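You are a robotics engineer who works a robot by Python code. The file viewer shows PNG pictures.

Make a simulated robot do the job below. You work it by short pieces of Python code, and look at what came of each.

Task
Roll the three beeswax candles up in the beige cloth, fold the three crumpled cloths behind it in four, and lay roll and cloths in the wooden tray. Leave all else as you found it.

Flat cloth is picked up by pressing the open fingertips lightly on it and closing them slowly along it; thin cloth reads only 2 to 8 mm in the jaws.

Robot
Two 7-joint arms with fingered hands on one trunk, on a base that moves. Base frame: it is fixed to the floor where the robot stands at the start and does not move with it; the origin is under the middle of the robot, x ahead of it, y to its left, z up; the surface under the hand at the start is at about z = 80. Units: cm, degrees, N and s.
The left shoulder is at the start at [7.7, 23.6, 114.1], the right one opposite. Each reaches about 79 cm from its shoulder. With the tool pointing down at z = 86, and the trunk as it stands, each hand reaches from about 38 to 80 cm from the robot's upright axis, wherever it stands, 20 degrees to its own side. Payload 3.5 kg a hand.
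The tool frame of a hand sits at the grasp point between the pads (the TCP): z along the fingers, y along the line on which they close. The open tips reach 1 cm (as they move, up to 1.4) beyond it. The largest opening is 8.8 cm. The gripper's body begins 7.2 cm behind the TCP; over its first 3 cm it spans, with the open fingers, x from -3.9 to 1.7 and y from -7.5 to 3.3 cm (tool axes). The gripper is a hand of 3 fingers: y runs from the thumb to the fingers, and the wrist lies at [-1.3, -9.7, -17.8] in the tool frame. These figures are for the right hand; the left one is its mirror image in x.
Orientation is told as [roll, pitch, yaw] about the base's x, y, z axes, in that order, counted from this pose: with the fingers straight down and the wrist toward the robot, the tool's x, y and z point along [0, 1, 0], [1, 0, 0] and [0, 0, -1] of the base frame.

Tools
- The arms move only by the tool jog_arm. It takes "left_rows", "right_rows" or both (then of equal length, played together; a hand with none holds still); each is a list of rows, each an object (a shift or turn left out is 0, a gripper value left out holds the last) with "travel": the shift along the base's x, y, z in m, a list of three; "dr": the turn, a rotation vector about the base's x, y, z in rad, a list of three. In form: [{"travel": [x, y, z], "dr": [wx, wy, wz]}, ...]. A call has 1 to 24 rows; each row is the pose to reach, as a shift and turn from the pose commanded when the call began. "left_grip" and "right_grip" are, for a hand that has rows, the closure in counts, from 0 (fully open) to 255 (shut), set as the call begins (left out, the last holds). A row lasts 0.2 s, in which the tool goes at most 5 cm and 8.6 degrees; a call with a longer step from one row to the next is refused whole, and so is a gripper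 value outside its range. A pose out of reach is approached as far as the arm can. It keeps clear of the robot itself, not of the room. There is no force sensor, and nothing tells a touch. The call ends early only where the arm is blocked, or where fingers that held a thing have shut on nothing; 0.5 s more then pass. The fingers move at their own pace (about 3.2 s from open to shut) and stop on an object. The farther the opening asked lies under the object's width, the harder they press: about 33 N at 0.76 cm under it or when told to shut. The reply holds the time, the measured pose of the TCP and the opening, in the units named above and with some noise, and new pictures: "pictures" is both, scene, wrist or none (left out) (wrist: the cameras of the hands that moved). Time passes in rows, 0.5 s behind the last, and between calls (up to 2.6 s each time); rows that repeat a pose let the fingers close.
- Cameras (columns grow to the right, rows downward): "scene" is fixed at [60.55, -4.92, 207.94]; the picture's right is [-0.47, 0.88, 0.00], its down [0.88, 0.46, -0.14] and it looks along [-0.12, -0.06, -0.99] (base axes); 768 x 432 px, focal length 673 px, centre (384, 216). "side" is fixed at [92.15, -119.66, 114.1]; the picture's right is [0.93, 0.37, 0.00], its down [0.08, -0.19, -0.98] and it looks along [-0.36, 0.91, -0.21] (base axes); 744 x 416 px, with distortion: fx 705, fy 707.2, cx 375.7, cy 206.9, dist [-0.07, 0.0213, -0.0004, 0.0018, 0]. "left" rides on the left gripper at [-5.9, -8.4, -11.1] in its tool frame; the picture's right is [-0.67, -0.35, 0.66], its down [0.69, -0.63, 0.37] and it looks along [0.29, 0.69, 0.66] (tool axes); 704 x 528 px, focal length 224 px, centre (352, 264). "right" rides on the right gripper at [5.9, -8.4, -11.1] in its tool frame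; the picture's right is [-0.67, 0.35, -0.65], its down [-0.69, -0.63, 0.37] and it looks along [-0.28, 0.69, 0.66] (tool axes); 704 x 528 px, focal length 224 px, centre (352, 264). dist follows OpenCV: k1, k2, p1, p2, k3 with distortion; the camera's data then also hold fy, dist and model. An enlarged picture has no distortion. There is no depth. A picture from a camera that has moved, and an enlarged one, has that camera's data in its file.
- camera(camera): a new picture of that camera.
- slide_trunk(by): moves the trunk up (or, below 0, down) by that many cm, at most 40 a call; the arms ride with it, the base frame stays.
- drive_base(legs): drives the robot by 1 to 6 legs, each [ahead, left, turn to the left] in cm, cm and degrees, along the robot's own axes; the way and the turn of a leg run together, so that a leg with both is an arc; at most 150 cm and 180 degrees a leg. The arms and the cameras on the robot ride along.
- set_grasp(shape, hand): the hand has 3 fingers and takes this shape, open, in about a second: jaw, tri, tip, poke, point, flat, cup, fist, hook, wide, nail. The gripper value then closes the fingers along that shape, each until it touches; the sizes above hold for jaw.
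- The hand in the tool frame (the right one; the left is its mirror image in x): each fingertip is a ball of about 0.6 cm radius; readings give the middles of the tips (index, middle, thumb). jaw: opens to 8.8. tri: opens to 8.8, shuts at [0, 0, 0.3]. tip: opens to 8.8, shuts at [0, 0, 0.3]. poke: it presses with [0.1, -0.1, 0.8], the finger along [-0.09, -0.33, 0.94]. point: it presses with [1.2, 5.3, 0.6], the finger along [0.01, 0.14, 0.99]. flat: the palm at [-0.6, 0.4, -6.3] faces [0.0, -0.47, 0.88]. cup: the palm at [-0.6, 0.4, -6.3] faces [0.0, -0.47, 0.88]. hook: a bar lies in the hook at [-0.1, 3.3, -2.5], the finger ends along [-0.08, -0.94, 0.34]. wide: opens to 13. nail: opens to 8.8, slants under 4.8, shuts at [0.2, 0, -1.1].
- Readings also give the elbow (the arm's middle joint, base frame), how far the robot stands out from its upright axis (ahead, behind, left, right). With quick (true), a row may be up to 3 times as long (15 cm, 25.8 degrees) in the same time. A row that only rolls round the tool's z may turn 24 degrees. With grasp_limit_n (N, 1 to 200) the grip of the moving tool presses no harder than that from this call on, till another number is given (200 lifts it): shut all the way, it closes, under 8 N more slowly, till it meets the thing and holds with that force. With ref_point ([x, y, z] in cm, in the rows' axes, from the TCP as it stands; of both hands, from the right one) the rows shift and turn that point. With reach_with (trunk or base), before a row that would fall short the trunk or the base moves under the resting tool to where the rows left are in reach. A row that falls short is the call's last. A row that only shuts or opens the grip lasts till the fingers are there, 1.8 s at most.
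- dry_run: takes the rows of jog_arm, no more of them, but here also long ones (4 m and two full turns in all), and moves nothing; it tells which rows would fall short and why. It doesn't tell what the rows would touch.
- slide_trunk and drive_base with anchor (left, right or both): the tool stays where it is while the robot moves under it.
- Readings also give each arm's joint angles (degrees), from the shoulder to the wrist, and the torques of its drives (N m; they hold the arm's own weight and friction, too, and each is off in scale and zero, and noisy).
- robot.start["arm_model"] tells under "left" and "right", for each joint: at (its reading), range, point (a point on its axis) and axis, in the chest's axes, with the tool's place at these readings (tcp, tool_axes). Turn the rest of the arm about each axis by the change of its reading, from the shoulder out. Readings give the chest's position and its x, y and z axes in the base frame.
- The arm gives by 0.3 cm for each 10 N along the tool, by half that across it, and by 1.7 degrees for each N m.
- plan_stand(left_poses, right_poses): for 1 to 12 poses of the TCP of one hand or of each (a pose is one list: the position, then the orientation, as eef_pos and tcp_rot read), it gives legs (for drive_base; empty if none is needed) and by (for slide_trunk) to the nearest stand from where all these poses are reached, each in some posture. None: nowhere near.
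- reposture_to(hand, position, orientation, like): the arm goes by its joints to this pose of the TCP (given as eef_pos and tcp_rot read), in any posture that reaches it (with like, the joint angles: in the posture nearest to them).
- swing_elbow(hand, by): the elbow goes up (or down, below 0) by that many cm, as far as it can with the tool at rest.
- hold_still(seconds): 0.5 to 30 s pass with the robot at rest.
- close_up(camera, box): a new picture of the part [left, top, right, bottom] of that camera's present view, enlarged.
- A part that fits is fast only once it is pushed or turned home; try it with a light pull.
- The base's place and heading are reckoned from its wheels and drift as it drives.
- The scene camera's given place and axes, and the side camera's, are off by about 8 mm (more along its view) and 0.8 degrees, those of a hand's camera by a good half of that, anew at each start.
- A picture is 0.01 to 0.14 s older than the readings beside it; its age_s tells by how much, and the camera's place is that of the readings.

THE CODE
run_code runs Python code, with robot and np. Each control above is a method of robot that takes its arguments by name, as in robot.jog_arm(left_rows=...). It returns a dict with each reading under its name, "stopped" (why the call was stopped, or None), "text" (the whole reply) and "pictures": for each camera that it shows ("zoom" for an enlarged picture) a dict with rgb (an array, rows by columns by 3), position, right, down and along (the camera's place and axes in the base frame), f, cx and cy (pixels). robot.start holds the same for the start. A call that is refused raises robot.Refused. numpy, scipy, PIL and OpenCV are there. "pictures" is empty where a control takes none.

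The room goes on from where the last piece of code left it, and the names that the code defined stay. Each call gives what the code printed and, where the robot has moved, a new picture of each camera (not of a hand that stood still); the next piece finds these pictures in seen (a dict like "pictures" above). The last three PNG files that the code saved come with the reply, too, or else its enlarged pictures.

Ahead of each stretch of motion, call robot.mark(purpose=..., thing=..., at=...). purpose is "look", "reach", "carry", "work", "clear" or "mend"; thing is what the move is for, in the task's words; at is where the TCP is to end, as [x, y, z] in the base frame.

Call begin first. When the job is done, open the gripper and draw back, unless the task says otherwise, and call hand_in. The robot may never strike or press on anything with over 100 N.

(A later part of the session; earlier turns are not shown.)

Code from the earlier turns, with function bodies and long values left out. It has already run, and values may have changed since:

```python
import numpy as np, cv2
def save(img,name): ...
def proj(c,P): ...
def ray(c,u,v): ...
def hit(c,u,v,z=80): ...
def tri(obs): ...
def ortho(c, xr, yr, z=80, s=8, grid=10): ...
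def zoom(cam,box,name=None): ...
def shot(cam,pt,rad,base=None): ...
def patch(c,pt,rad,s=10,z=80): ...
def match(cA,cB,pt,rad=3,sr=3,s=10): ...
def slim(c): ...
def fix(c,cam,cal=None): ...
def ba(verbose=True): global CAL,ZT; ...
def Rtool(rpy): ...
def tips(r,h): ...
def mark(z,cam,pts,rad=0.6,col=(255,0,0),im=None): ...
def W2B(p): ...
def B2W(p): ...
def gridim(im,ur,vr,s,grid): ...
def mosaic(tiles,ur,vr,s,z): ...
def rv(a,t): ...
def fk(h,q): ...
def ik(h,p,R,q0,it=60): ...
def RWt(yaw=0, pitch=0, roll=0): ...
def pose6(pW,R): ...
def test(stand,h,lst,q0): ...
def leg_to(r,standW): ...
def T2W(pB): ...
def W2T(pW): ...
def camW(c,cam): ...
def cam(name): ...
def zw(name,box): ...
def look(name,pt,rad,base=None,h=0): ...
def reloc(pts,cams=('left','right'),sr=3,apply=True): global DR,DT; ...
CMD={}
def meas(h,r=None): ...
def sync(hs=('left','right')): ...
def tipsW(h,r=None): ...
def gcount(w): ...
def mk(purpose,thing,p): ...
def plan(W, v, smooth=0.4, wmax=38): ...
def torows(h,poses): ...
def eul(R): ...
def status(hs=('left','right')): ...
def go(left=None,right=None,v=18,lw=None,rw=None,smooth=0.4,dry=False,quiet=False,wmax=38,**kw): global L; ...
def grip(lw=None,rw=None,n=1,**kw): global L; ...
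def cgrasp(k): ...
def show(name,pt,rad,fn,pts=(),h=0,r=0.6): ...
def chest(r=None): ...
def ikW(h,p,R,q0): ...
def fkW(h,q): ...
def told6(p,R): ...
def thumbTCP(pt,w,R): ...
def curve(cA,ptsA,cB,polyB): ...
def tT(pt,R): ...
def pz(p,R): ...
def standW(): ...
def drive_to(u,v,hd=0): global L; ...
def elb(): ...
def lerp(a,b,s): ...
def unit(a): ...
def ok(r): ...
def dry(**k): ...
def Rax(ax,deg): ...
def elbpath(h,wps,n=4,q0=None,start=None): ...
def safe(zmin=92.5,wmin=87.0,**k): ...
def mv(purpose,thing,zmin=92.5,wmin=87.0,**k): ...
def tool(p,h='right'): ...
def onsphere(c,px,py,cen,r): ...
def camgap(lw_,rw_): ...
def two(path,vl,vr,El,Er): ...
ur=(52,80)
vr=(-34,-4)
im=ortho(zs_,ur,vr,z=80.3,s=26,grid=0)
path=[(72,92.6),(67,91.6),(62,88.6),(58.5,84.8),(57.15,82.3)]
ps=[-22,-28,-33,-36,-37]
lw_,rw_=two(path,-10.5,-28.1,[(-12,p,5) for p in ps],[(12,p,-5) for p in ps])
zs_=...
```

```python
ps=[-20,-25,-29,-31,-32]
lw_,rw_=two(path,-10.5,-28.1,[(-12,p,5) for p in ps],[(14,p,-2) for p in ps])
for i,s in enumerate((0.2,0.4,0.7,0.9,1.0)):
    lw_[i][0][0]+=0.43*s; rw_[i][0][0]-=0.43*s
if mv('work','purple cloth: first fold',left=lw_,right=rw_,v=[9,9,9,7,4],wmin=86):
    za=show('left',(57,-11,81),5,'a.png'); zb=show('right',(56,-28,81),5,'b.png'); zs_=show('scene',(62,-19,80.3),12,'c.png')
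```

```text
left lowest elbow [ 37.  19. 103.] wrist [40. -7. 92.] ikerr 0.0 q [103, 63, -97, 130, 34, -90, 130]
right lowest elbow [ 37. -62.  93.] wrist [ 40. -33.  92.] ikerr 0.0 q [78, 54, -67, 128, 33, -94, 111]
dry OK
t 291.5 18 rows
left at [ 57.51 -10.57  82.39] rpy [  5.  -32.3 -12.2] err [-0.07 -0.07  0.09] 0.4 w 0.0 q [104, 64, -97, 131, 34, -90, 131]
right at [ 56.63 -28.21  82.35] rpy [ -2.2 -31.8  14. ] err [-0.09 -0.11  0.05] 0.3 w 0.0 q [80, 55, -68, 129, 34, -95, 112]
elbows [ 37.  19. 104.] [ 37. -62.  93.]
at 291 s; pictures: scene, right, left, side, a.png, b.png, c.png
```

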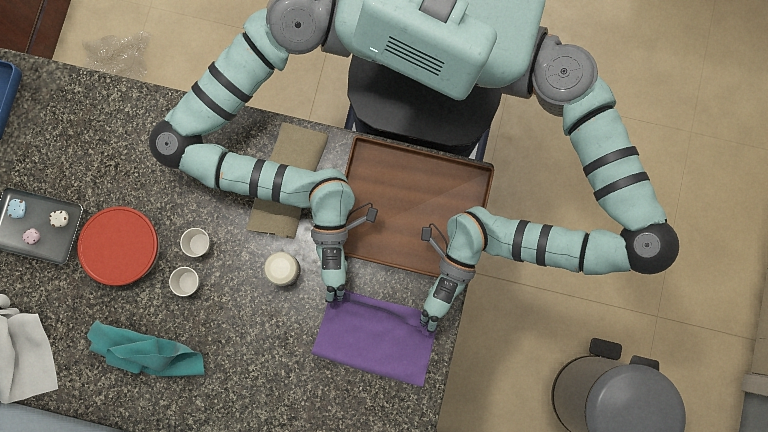

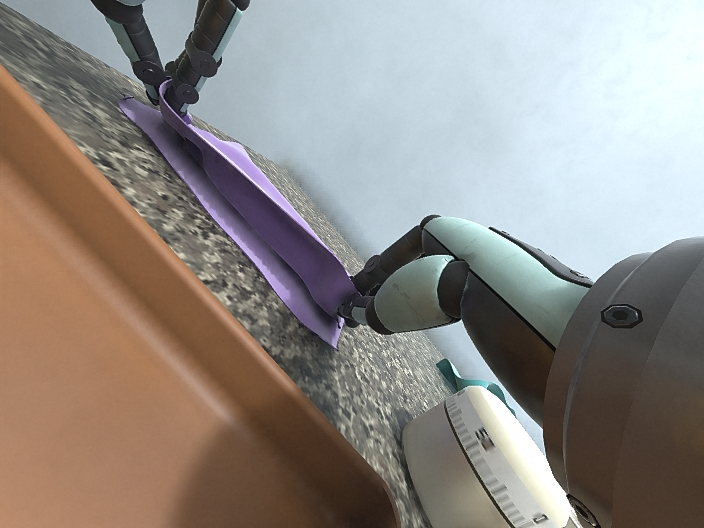

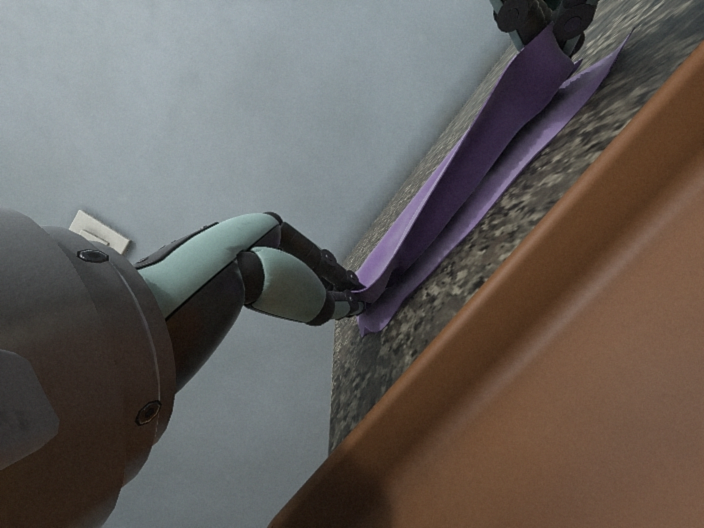

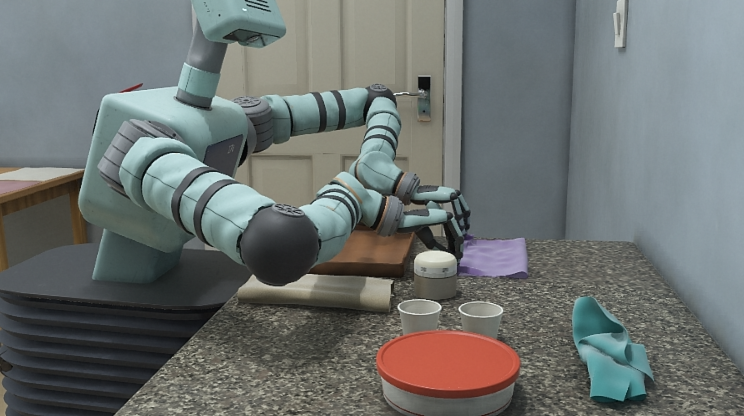

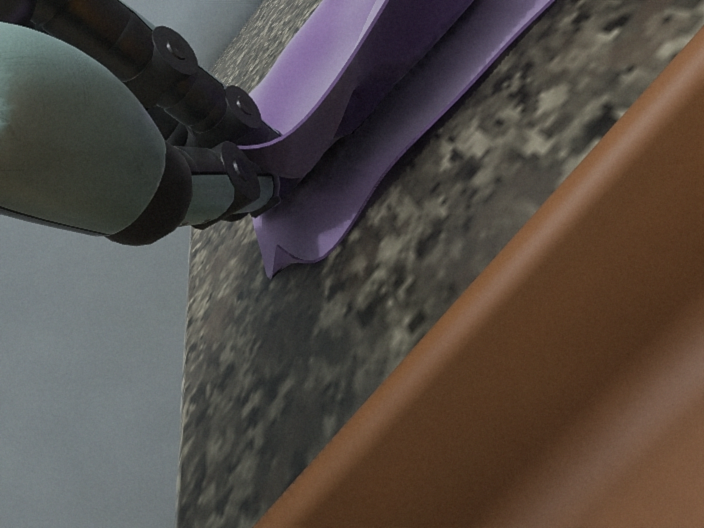

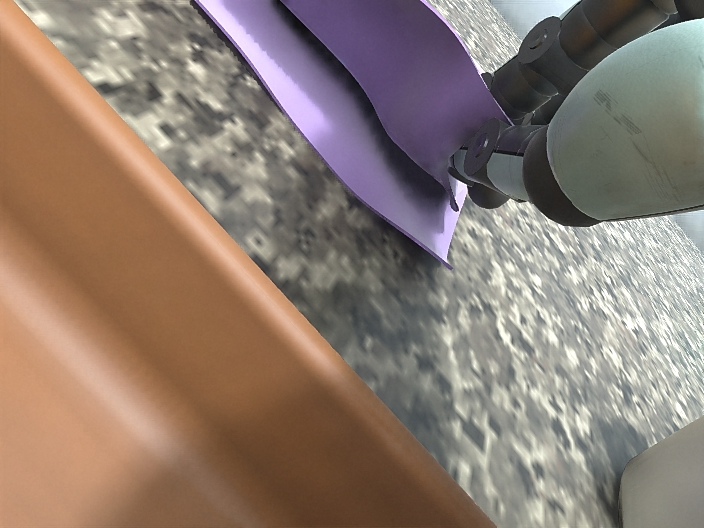

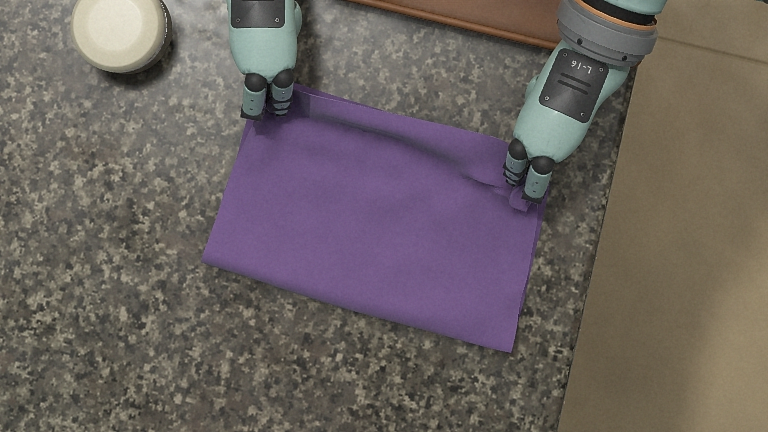

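```python
fl=hit(zs_,513,352,80.6); fr=hit(zs_,202,261,80.6); print(fl.round(1),fr.round(1))
pl,Rl=CMD['left']; pr,Rr=CMD['right']
A=lambda *a: np.array(a,float)
mk('clear','purple cloth',pr+A(-2.2,0,0.5))
go(left=[(pl+A(0.3,0,0),Rl),(pl+A(-2.2,0,0.5),Rl)],right=[(pr+A(0.3,0,0),Rr),(pr+A(-2.2,0,0.5),Rr)],v=[('t',0.8),4],lw=2.0,rw=2.0)
lw_=[(pl+A(-2,0.3,4.5),RWt(-18,-22,3)),(A(61,-11.5,88.5),RWt(-55,-8,0)),(A(66.8,-18.5,87),RWt(-92,0,0))]
rw_=[(pr+A(-2,-0.3,4.5),RWt(20,-22,-2)),(A(55,-26,88.5),RWt(55,-8,0)),(A(57.8,-20.5,87),RWt(88,0,0))]
print(camgap(lw_,rw_))
if mv('reach','purple cloth, middle line',left=lw_,right=rw_,v=12,lw=4.0,rw=4.0,zmin=92):
    za=show('left',(62,-19,80.5),10,'a.png'); zb=show('right',(62,-19,80.5),10,'b.png'); zs_=show('scene',(62,-19,80.3),12,'c.png')
```

```text
[69.  -8.5 80.6] [ 68.1 -30.4  80.6]
t 294.4 10 rows
left at [ 55.36 -10.55  82.86] rpy [  5.  -32.1 -12.2] err [-0.02 -0.05  0.06] 0.2 w 2.1 q [104, 65, -97, 135, 36, -95, 133]
right at [ 54.43 -28.22  82.87] rpy [ -2.1 -31.8  13.9] err [-0.09 -0.12  0.07] 0.3 w 2.08 q [79, 54, -67, 134, 36, -101, 114]
[(13.9, 19.1, 20.4), (24.6, 20.6, 25.7), (21.1, 11.9, 18.7)]
left lowest elbow [ 43.   4. 105.] wrist [39. -7. 95.] ikerr 0.0 q [113, 34, -84, 42, 159, -85, -41]
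right lowest elbow [ 37. -62.  94.] wrist [ 38. -33.  95.] ikerr 0.0 q [101, 43, -63, 81, 128, -78, -10]
dry OK
t 297.8 14 rows
left at [ 66.88 -18.57  87.03] rpy [  0.1  -0.3 -92. ] err [ 0.08 -0.07  0.03] 0.3 w 3.98 q [109, 34, -73, 44, 150, -89, -36]
right at [ 57.72 -20.55  87.07] rpy [ 0.1 -0.2 88.3] err [-0.08 -0.05  0.07] 0.4 w 3.95 q [100, 43, -61, 82, 128, -79, -8]
elbows [ 42.   5. 103.] [ 42. -53. 100.]
at 298 s; pictures: scene, right, left, side, a.png, b.png, c.png
```

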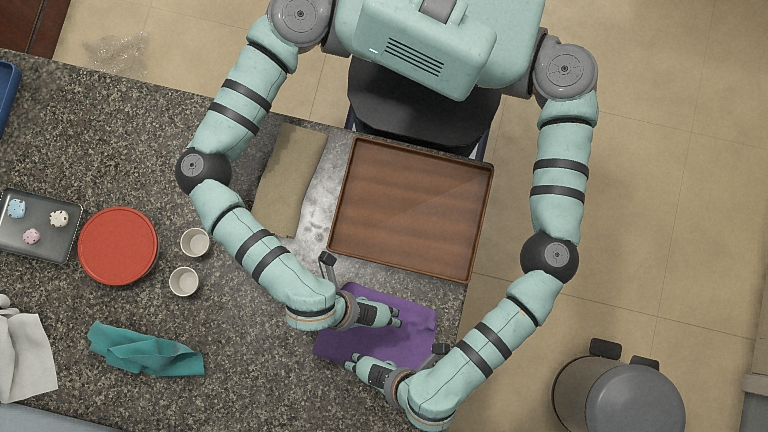

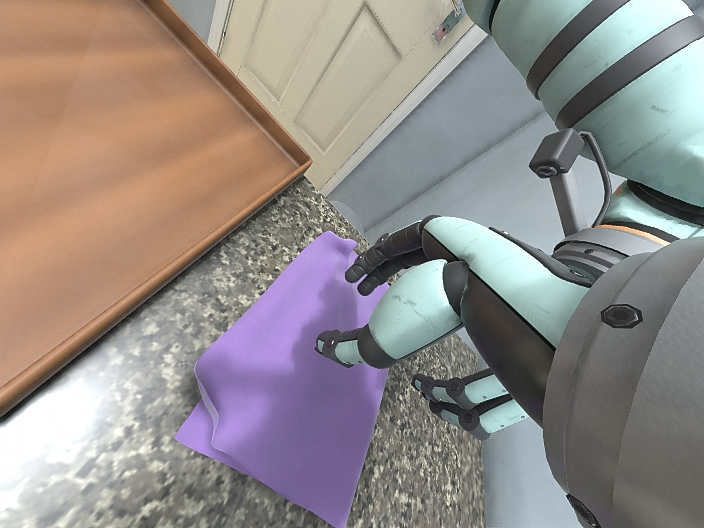

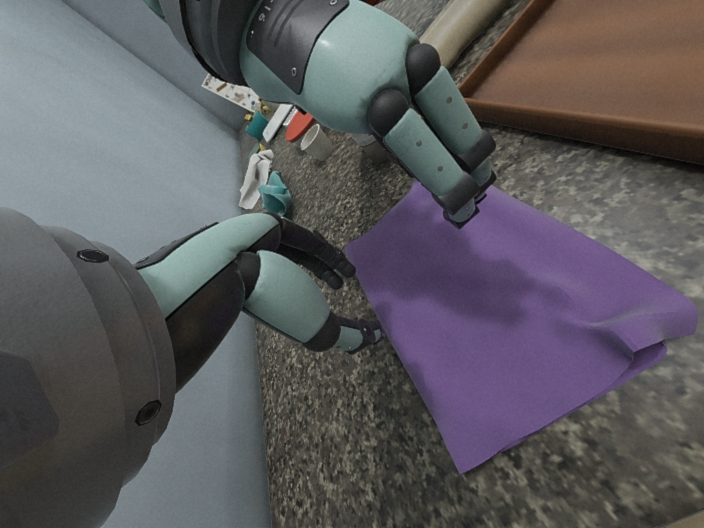

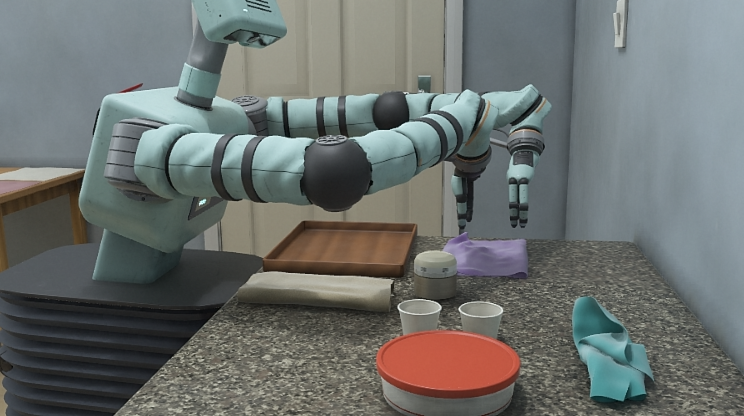

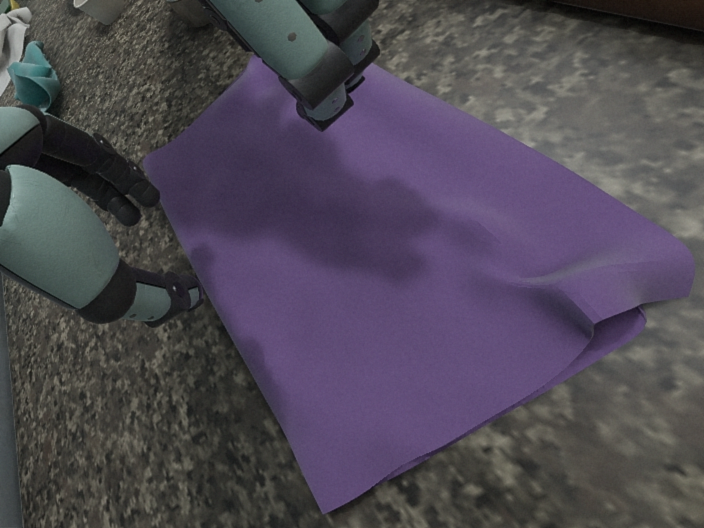

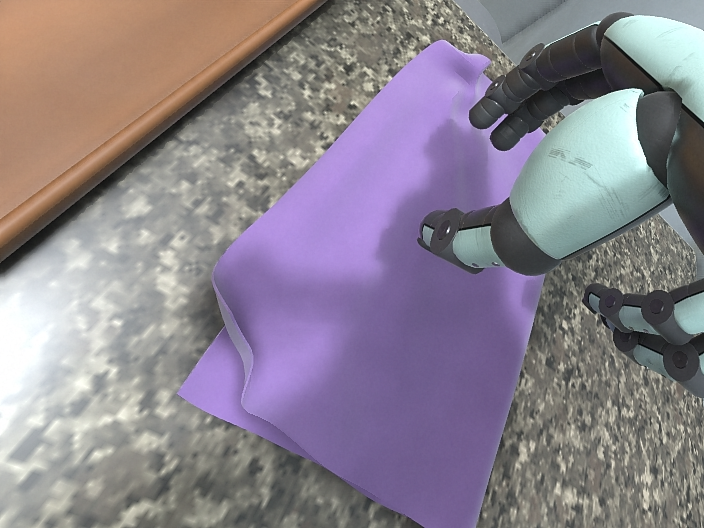

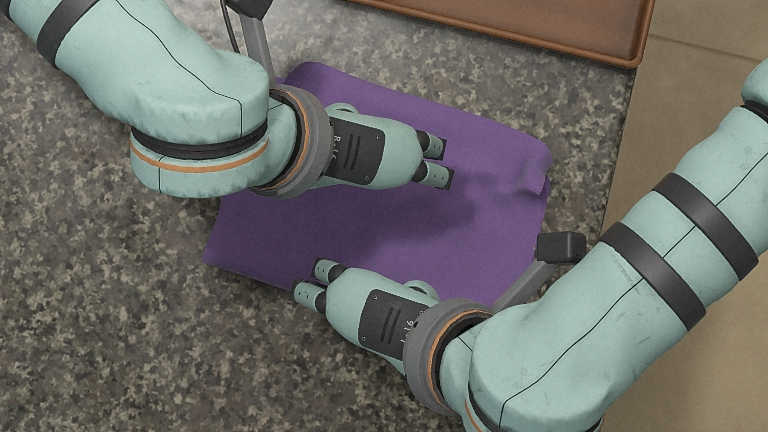

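```python
print([hit(zs_,*p,80.5).round(1).tolist() for p in [(340,72),(420,100),(510,127)]], hit(zb,180,395,80.3).round(1), hit(za,325,513,80.6).round(1))
Rl=RWt(-92,0,0); Rr=RWt(88,0,0)
lw_=[(A(66.5,-19.37,82.2),Rl),(A(66.5,-19.37,80.93),Rl)]
rw_=[(A(57.7,-19.1,82.2),Rr),(A(57.7,-19.1,80.93),Rr)]
if mv('reach','purple cloth, middle line',left=lw_,right=rw_,v=[9,3],zmin=92):
    mk('work','purple cloth: pinch up the middle line',rw_[-1][0])
    go(left=[lw_[-1]],right=[rw_[-1]],v=[('t',2.0)],lw=0,rw=0,grasp_limit_n=14)
    za=show('left',(62,-19,81),7,'a.png'); zb=show('right',(58,-19,81),7,'b.png'); zs_=show('scene',(62,-19,80.3),12,'c.png')
```

```text
[[53.5, -24.3, 80.5], [54.1, -18.5, 80.5], [54.4, -12.1, 80.5]] [ 55.2 -29.9  80.3] [69.3 -8.5 80.6]
left lowest elbow [ 43.   4. 100.] wrist [ 68. -10.  99.] ikerr 0.0 q [104, 32, -74, 44, 146, -82, -41]
right lowest elbow [ 42. -52.  97.] wrist [ 59. -29.  99.] ikerr 0.0 q [95, 39, -63, 80, 120, -73, -11]
dry OK
t 299.5 7 rows
left at [ 66.5  -19.45  81.05] rpy [  0.   -0.4 -92. ] err [-0.   -0.08  0.12] 0.4 w 3.98 q [101, 32, -66, 46, 139, -85, -37]
right at [ 57.64 -19.17  81.06] rpy [ 0.1 -0.2 88.2] err [-0.06 -0.07  0.13] 0.3 w 3.95 q [95, 39, -62, 81, 120, -74, -11]
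elbows [43.  4. 99.] [ 42. -52.  97.]
t 304.1 12 rows
left at [ 66.44 -19.52  81.17] rpy [  0.   -0.3 -92. ] err [-0.06 -0.15  0.24] 0.3 w 0.0 q [101, 32, -66, 46, 139, -85, -37]
right at [ 57.71 -19.18  81.16] rpy [ 0.  -0.2 88.2] err [ 0.01 -0.08  0.23] 0.3 w 0.0 q [95, 39, -62, 81, 120, -74, -11]
at 304 s; pictures: scene, right, left, side, a.png, b.png, c.png
```

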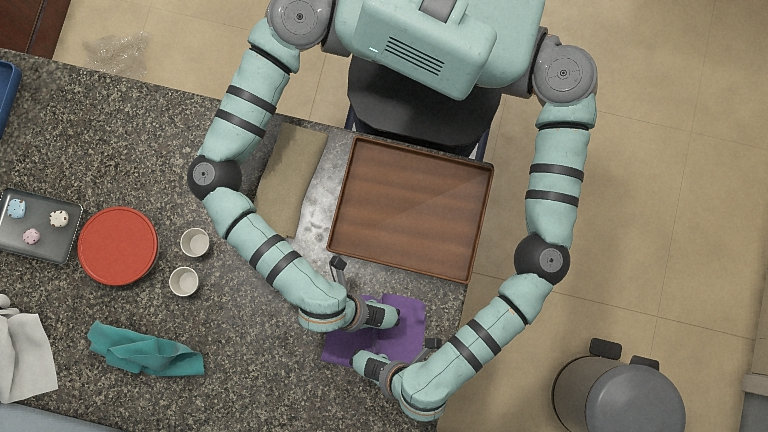

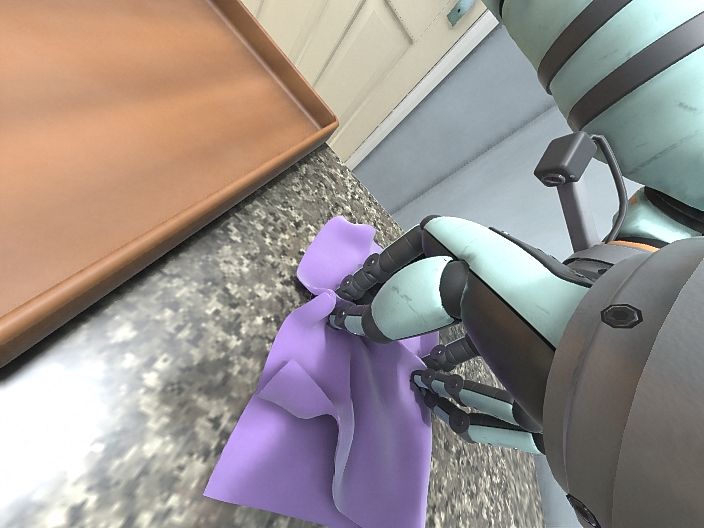

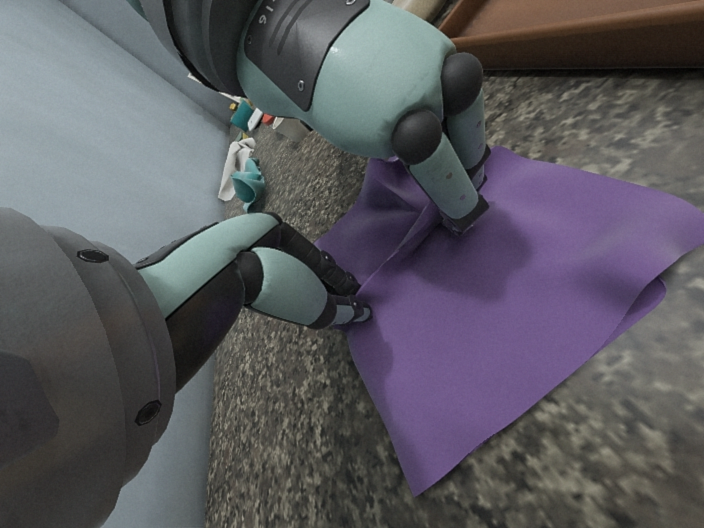

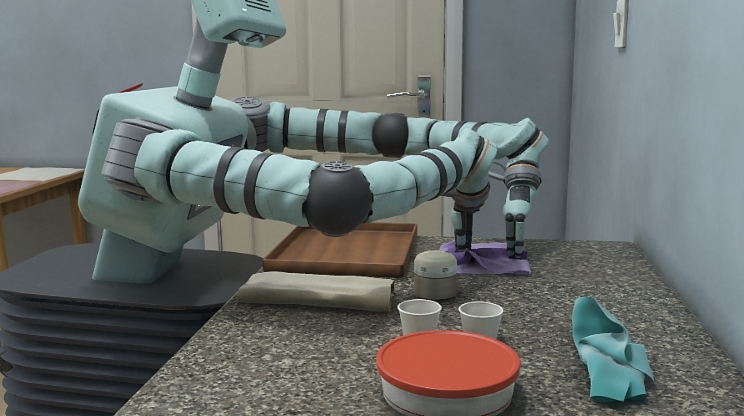

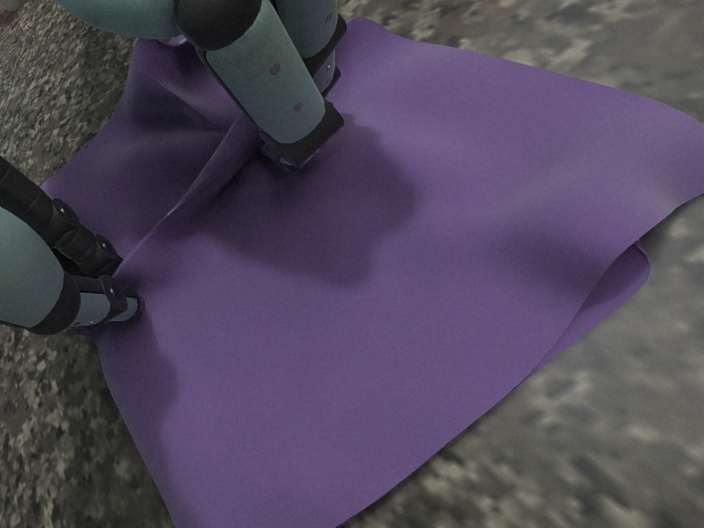

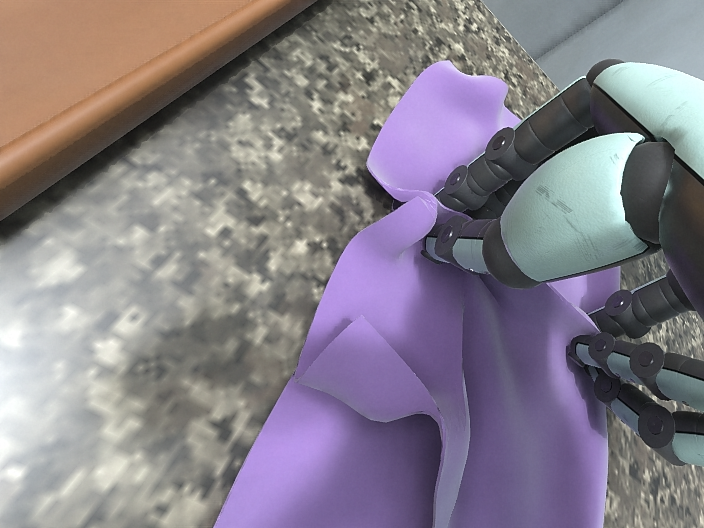

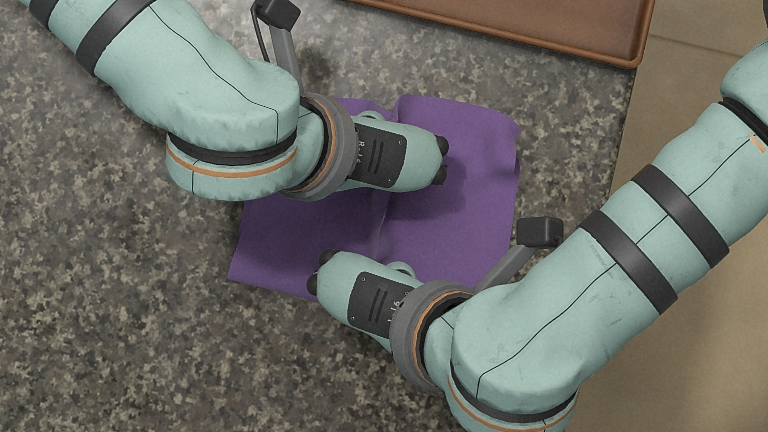

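```python
lw_=[(A(66.5,-19.4,84),Rl),(A(64,-19.9,91.5),RWt(-90,0,0))]
rw_=[(A(57.7,-19.1,84),Rr),(A(55.2,-19.9,91.5),RWt(90,0,0))]
if mv('work','purple cloth: second fold',left=lw_,right=rw_,v=[5,7],zmin=92):
    za=show('left',(59,-20,86),8,'a.png'); zb=show('right',(58,-20,86),8,'b.png'); zd=show('side',(59,-20,87),7,'c.png')
```

```text
left lowest elbow [43.  4. 99.] wrist [ 68. -10.  99.] ikerr 0.0 q [110, 38, -66, 56, 143, -90, -23]
right lowest elbow [ 42. -52.  97.] wrist [ 59. -29.  99.] ikerr 0.0 q [104, 44, -60, 85, 131, -82, -4]
dry OK
t 306.6 11 rows
left at [ 63.96 -19.99  91.51] rpy [  0.   -0.1 -89.9] err [-0.04 -0.09  0.01] 0.2 w 0.0 q [109, 39, -66, 58, 143, -89, -22]
right at [ 55.2  -19.97  91.53] rpy [-0.2  0.2 90.2] err [ 0.   -0.07  0.03] 0.4 w 0.0 q [105, 45, -61, 86, 132, -82, -3]
elbows [ 42.   7. 104.] [ 41. -54. 103.]
at 307 s; pictures: scene, right, left, side, a.png, b.png, c.png
```

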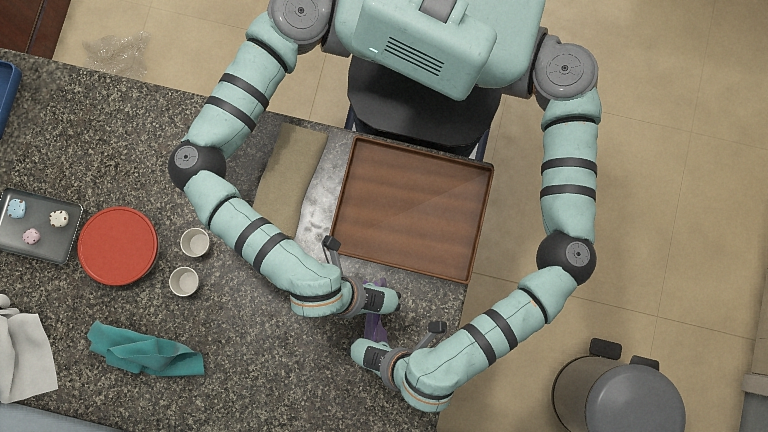

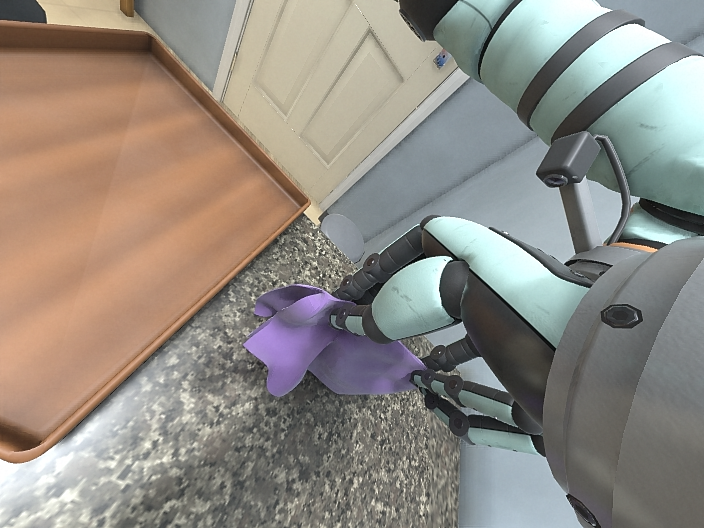

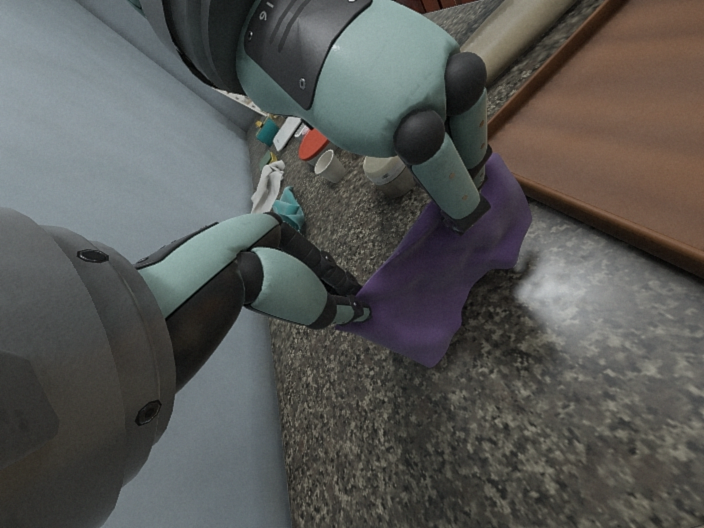

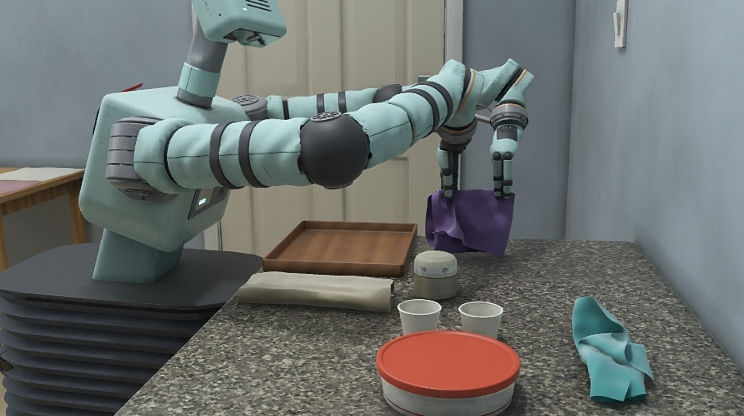

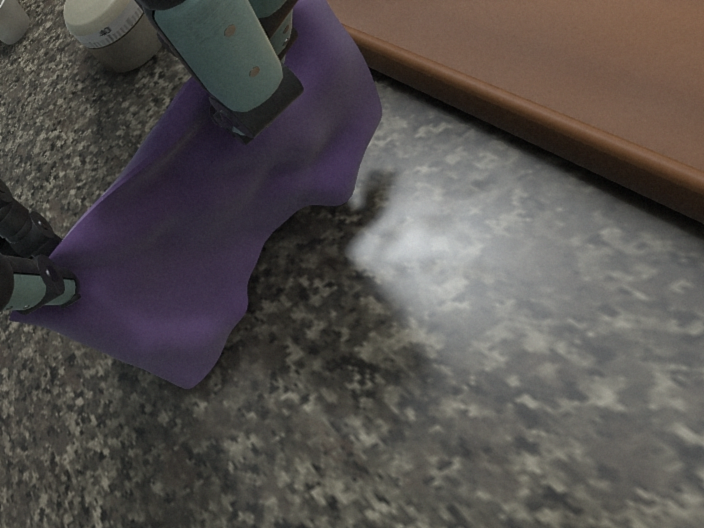

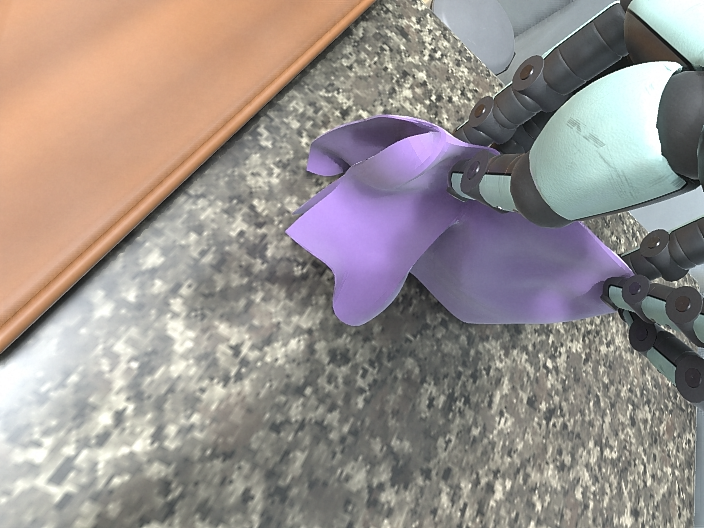

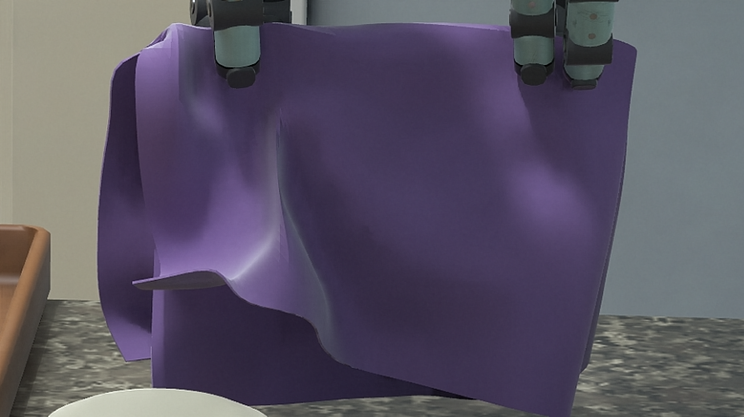

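```python
pth=[(-8,91.0,0),(-10.7,88.2,0),(-14,85.2,6),(-17.2,82.9,13),(-23.5,81.75,18)]
lw_=[(A(64,v,z),Rax([1,0,0],a)@RWt(-90,0,0)) for v,z,a in pth]
rw_=[(A(55.2,v,z),Rax([1,0,0],a)@RWt(90,0,0)) for v,z,a in pth]
print(rw_[-1][1][:,2].round(2))
if mv('work','purple cloth: lay the second fold down',left=lw_,right=rw_,v=[10,7,7,7,6],zmin=92):
    za=show('left',(59,-18,81),8,'a.png'); zb=show('right',(58,-18,81),8,'b.png'); zs_=show('scene',(59,-19,81),9,'c.png')
```

```text
[ 0.    0.31 -0.95]
left lowest elbow [ 43.   6. 102.] wrist [ 65. -20. 102.] ikerr 0.0 q [110, 22, -75, 43, 133, -91, -20]
right lowest elbow [ 38. -60.  92.] wrist [ 56. -38.  96.] ikerr 0.0 q [79, 50, -51, 93, 127, -64, -27]
dry OK
t 312.4 23 rows
left at [ 63.98 -23.73  81.81] rpy [ -0.1  17.8 -89.9] err [-0.02 -0.23  0.06] 0.3 w 0.0 q [110, 22, -73, 45, 131, -92, -18]
right at [ 55.17 -23.61  81.8 ] rpy [  0.  -17.9  90.1] err [-0.03 -0.11  0.05] 0.2 w 0.0 q [79, 50, -50, 93, 127, -64, -26]
elbows [ 43.  -2. 102.] [ 38. -60.  92.]
at 312 s; pictures: scene, right, left, side, a.png, b.png, c.png
```

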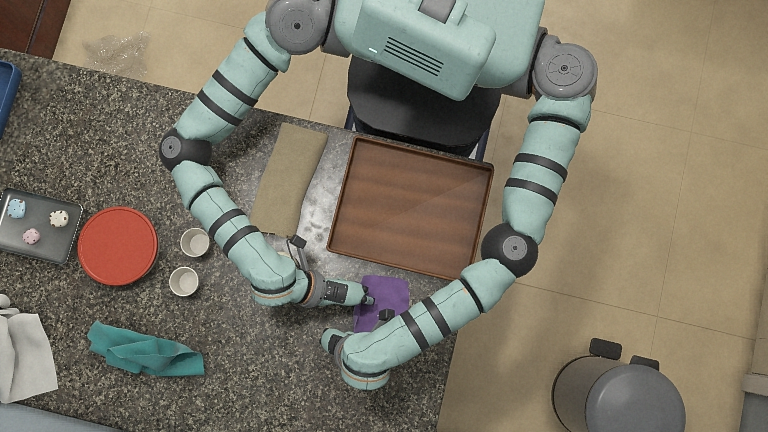

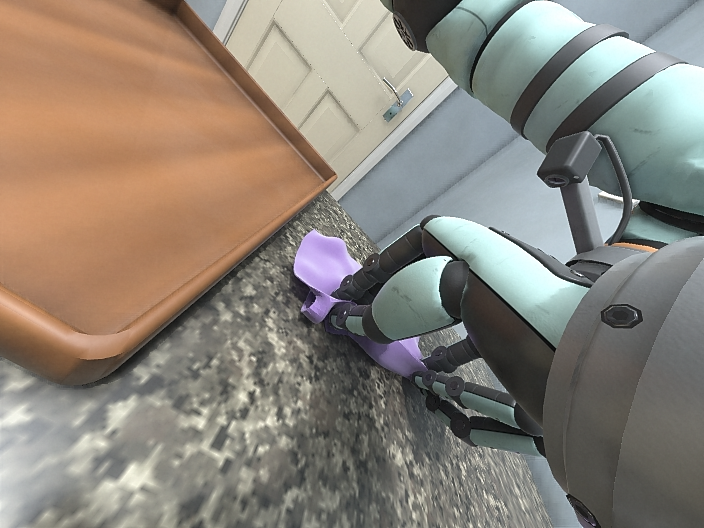

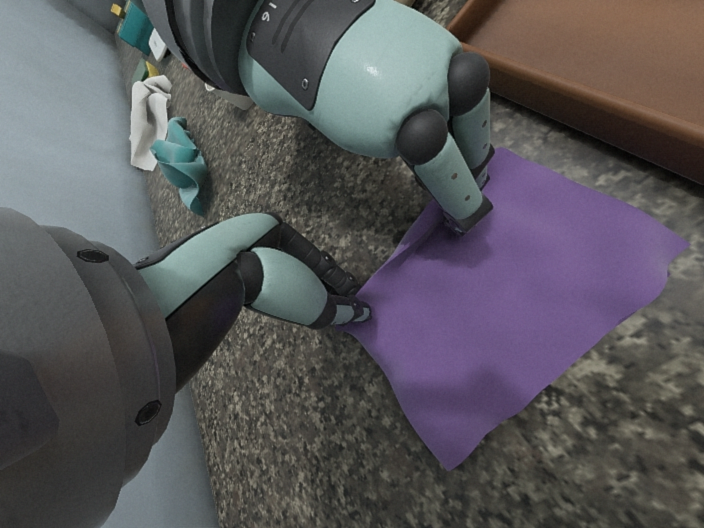

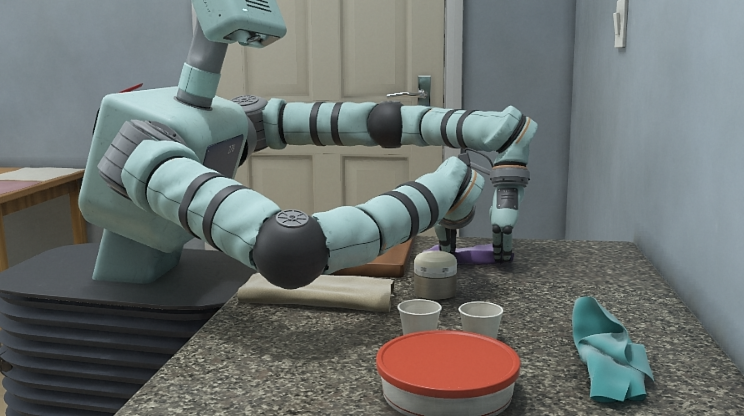

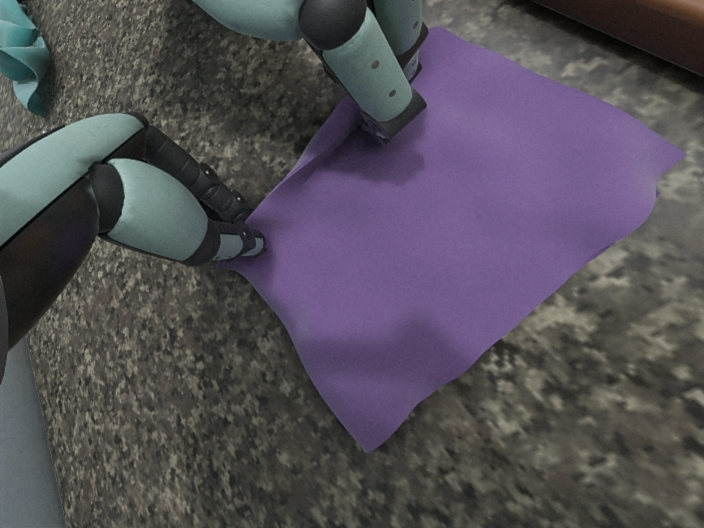

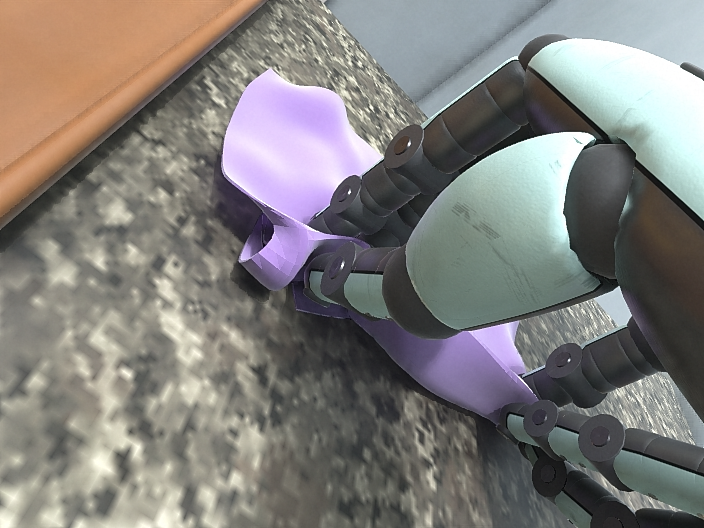

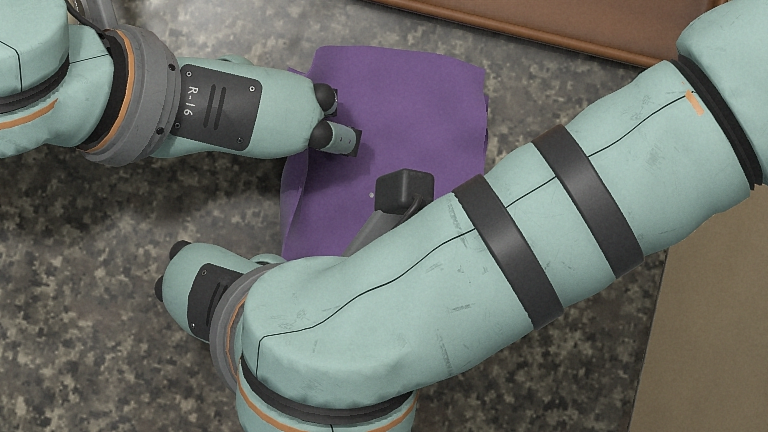

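```python
zb=show('right',(55,-23.5,80.7),3,'b.png'); zd=show('side',(54,-22,81),4,'c.png'); za=show('left',(54,-15,81),4,'a.png')
```

```text
at 312 s; pictures: b.png, c.png, a.png
```

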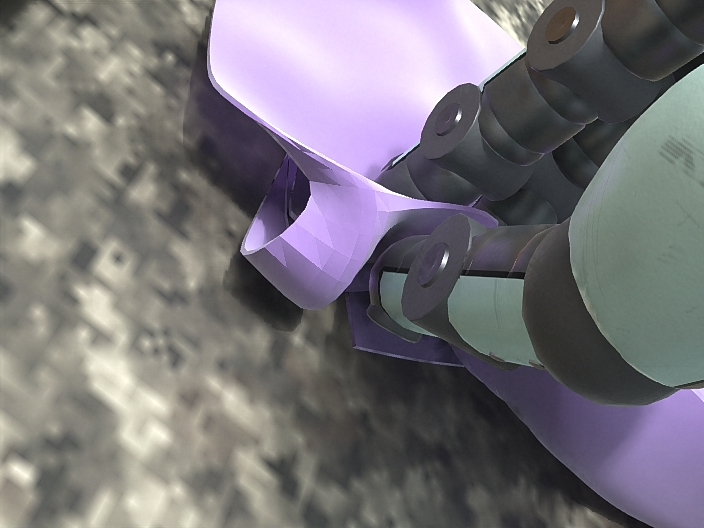

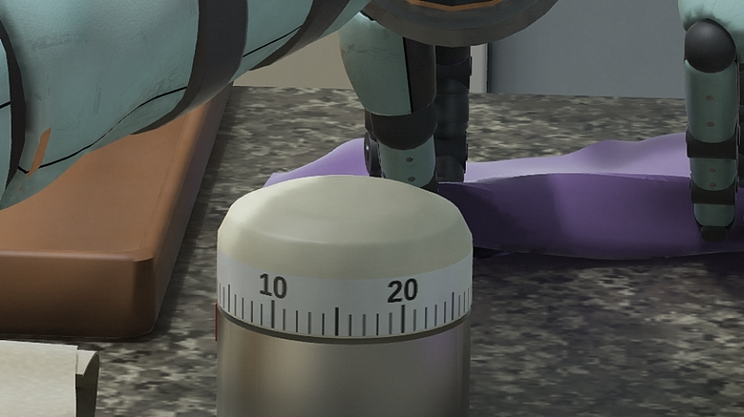

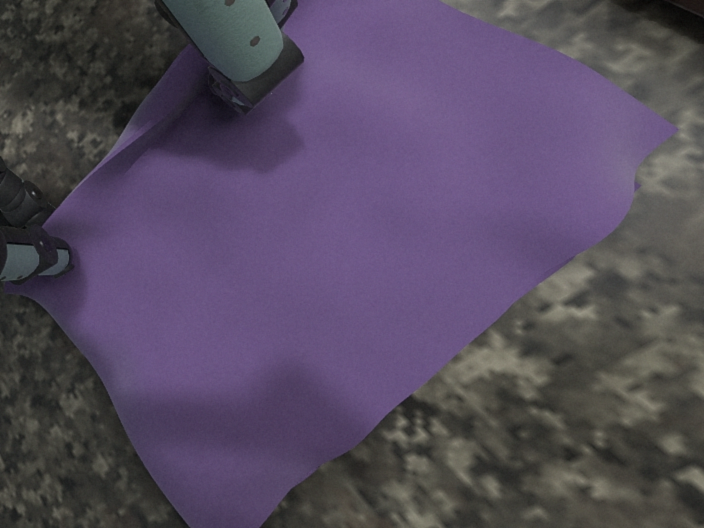

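```python
pth=[(-21.5,86,8),(-21,91.3,0),(-18,88.4,-3),(-13.5,85.2,-8),(-9,82.8,-12),(-4.8,81.8,-15)]
lw_=[(A(63.7,v,z),Rax([1,0,0],a*(1.6 if a<0 else 1))@RWt(-90,0,0)) for v,z,a in pth]
rw_=[(A(54.9,v,z),Rax([1,0,0],a)@RWt(90,0,0)) for v,z,a in pth]
print(camgap(lw_,rw_))
if mv('mend','purple cloth: lay the second fold with the loose corner up',left=lw_,right=rw_,v=[9,9,7,7,7,6],zmin=92):
    za=show('left',(59,-9,81),8,'a.png'); zb=show('right',(57,-9,81),8,'b.png'); zs_=show('scene',(59,-10,81),9,'c.png')
```

```text
[(19.0, 9.8, 17.4), (19.0, 9.8, 17.4), (19.3, 10.0, 17.5), (19.8, 10.3, 17.7), (20.2, 10.6, 17.9), (20.5, 10.8, 18.0)]
left lowest elbow [37. 18. 93.] wrist [65. 11. 94.] ikerr 0.0 q [79, 53, -45, 60, 157, -89, -51]
right lowest elbow [ 38. -59.  93.] wrist [ 56. -37.  97.] ikerr 0.0 q [112, 8, -72, 48, 123, -85, -3]
dry OK
t 317.2 22 rows
left at [63.68 -4.82 81.86] rpy [ -0.2 -24.1 -89.8] err [-0.02 -0.02  0.06] 0.2 w 0.0 q [74, 49, -33, 62, 148, -95, -44]
right at [54.92 -4.83 81.89] rpy [ 0.1 15.  90.2] err [ 0.02 -0.03  0.09] 0.2 w 0.0 q [113, 9, -72, 50, 123, -85, -2]
elbows [37. 17. 91.] [ 41. -34. 101.]
at 317 s; pictures: scene, right, left, side, a.png, b.png, c.png
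```

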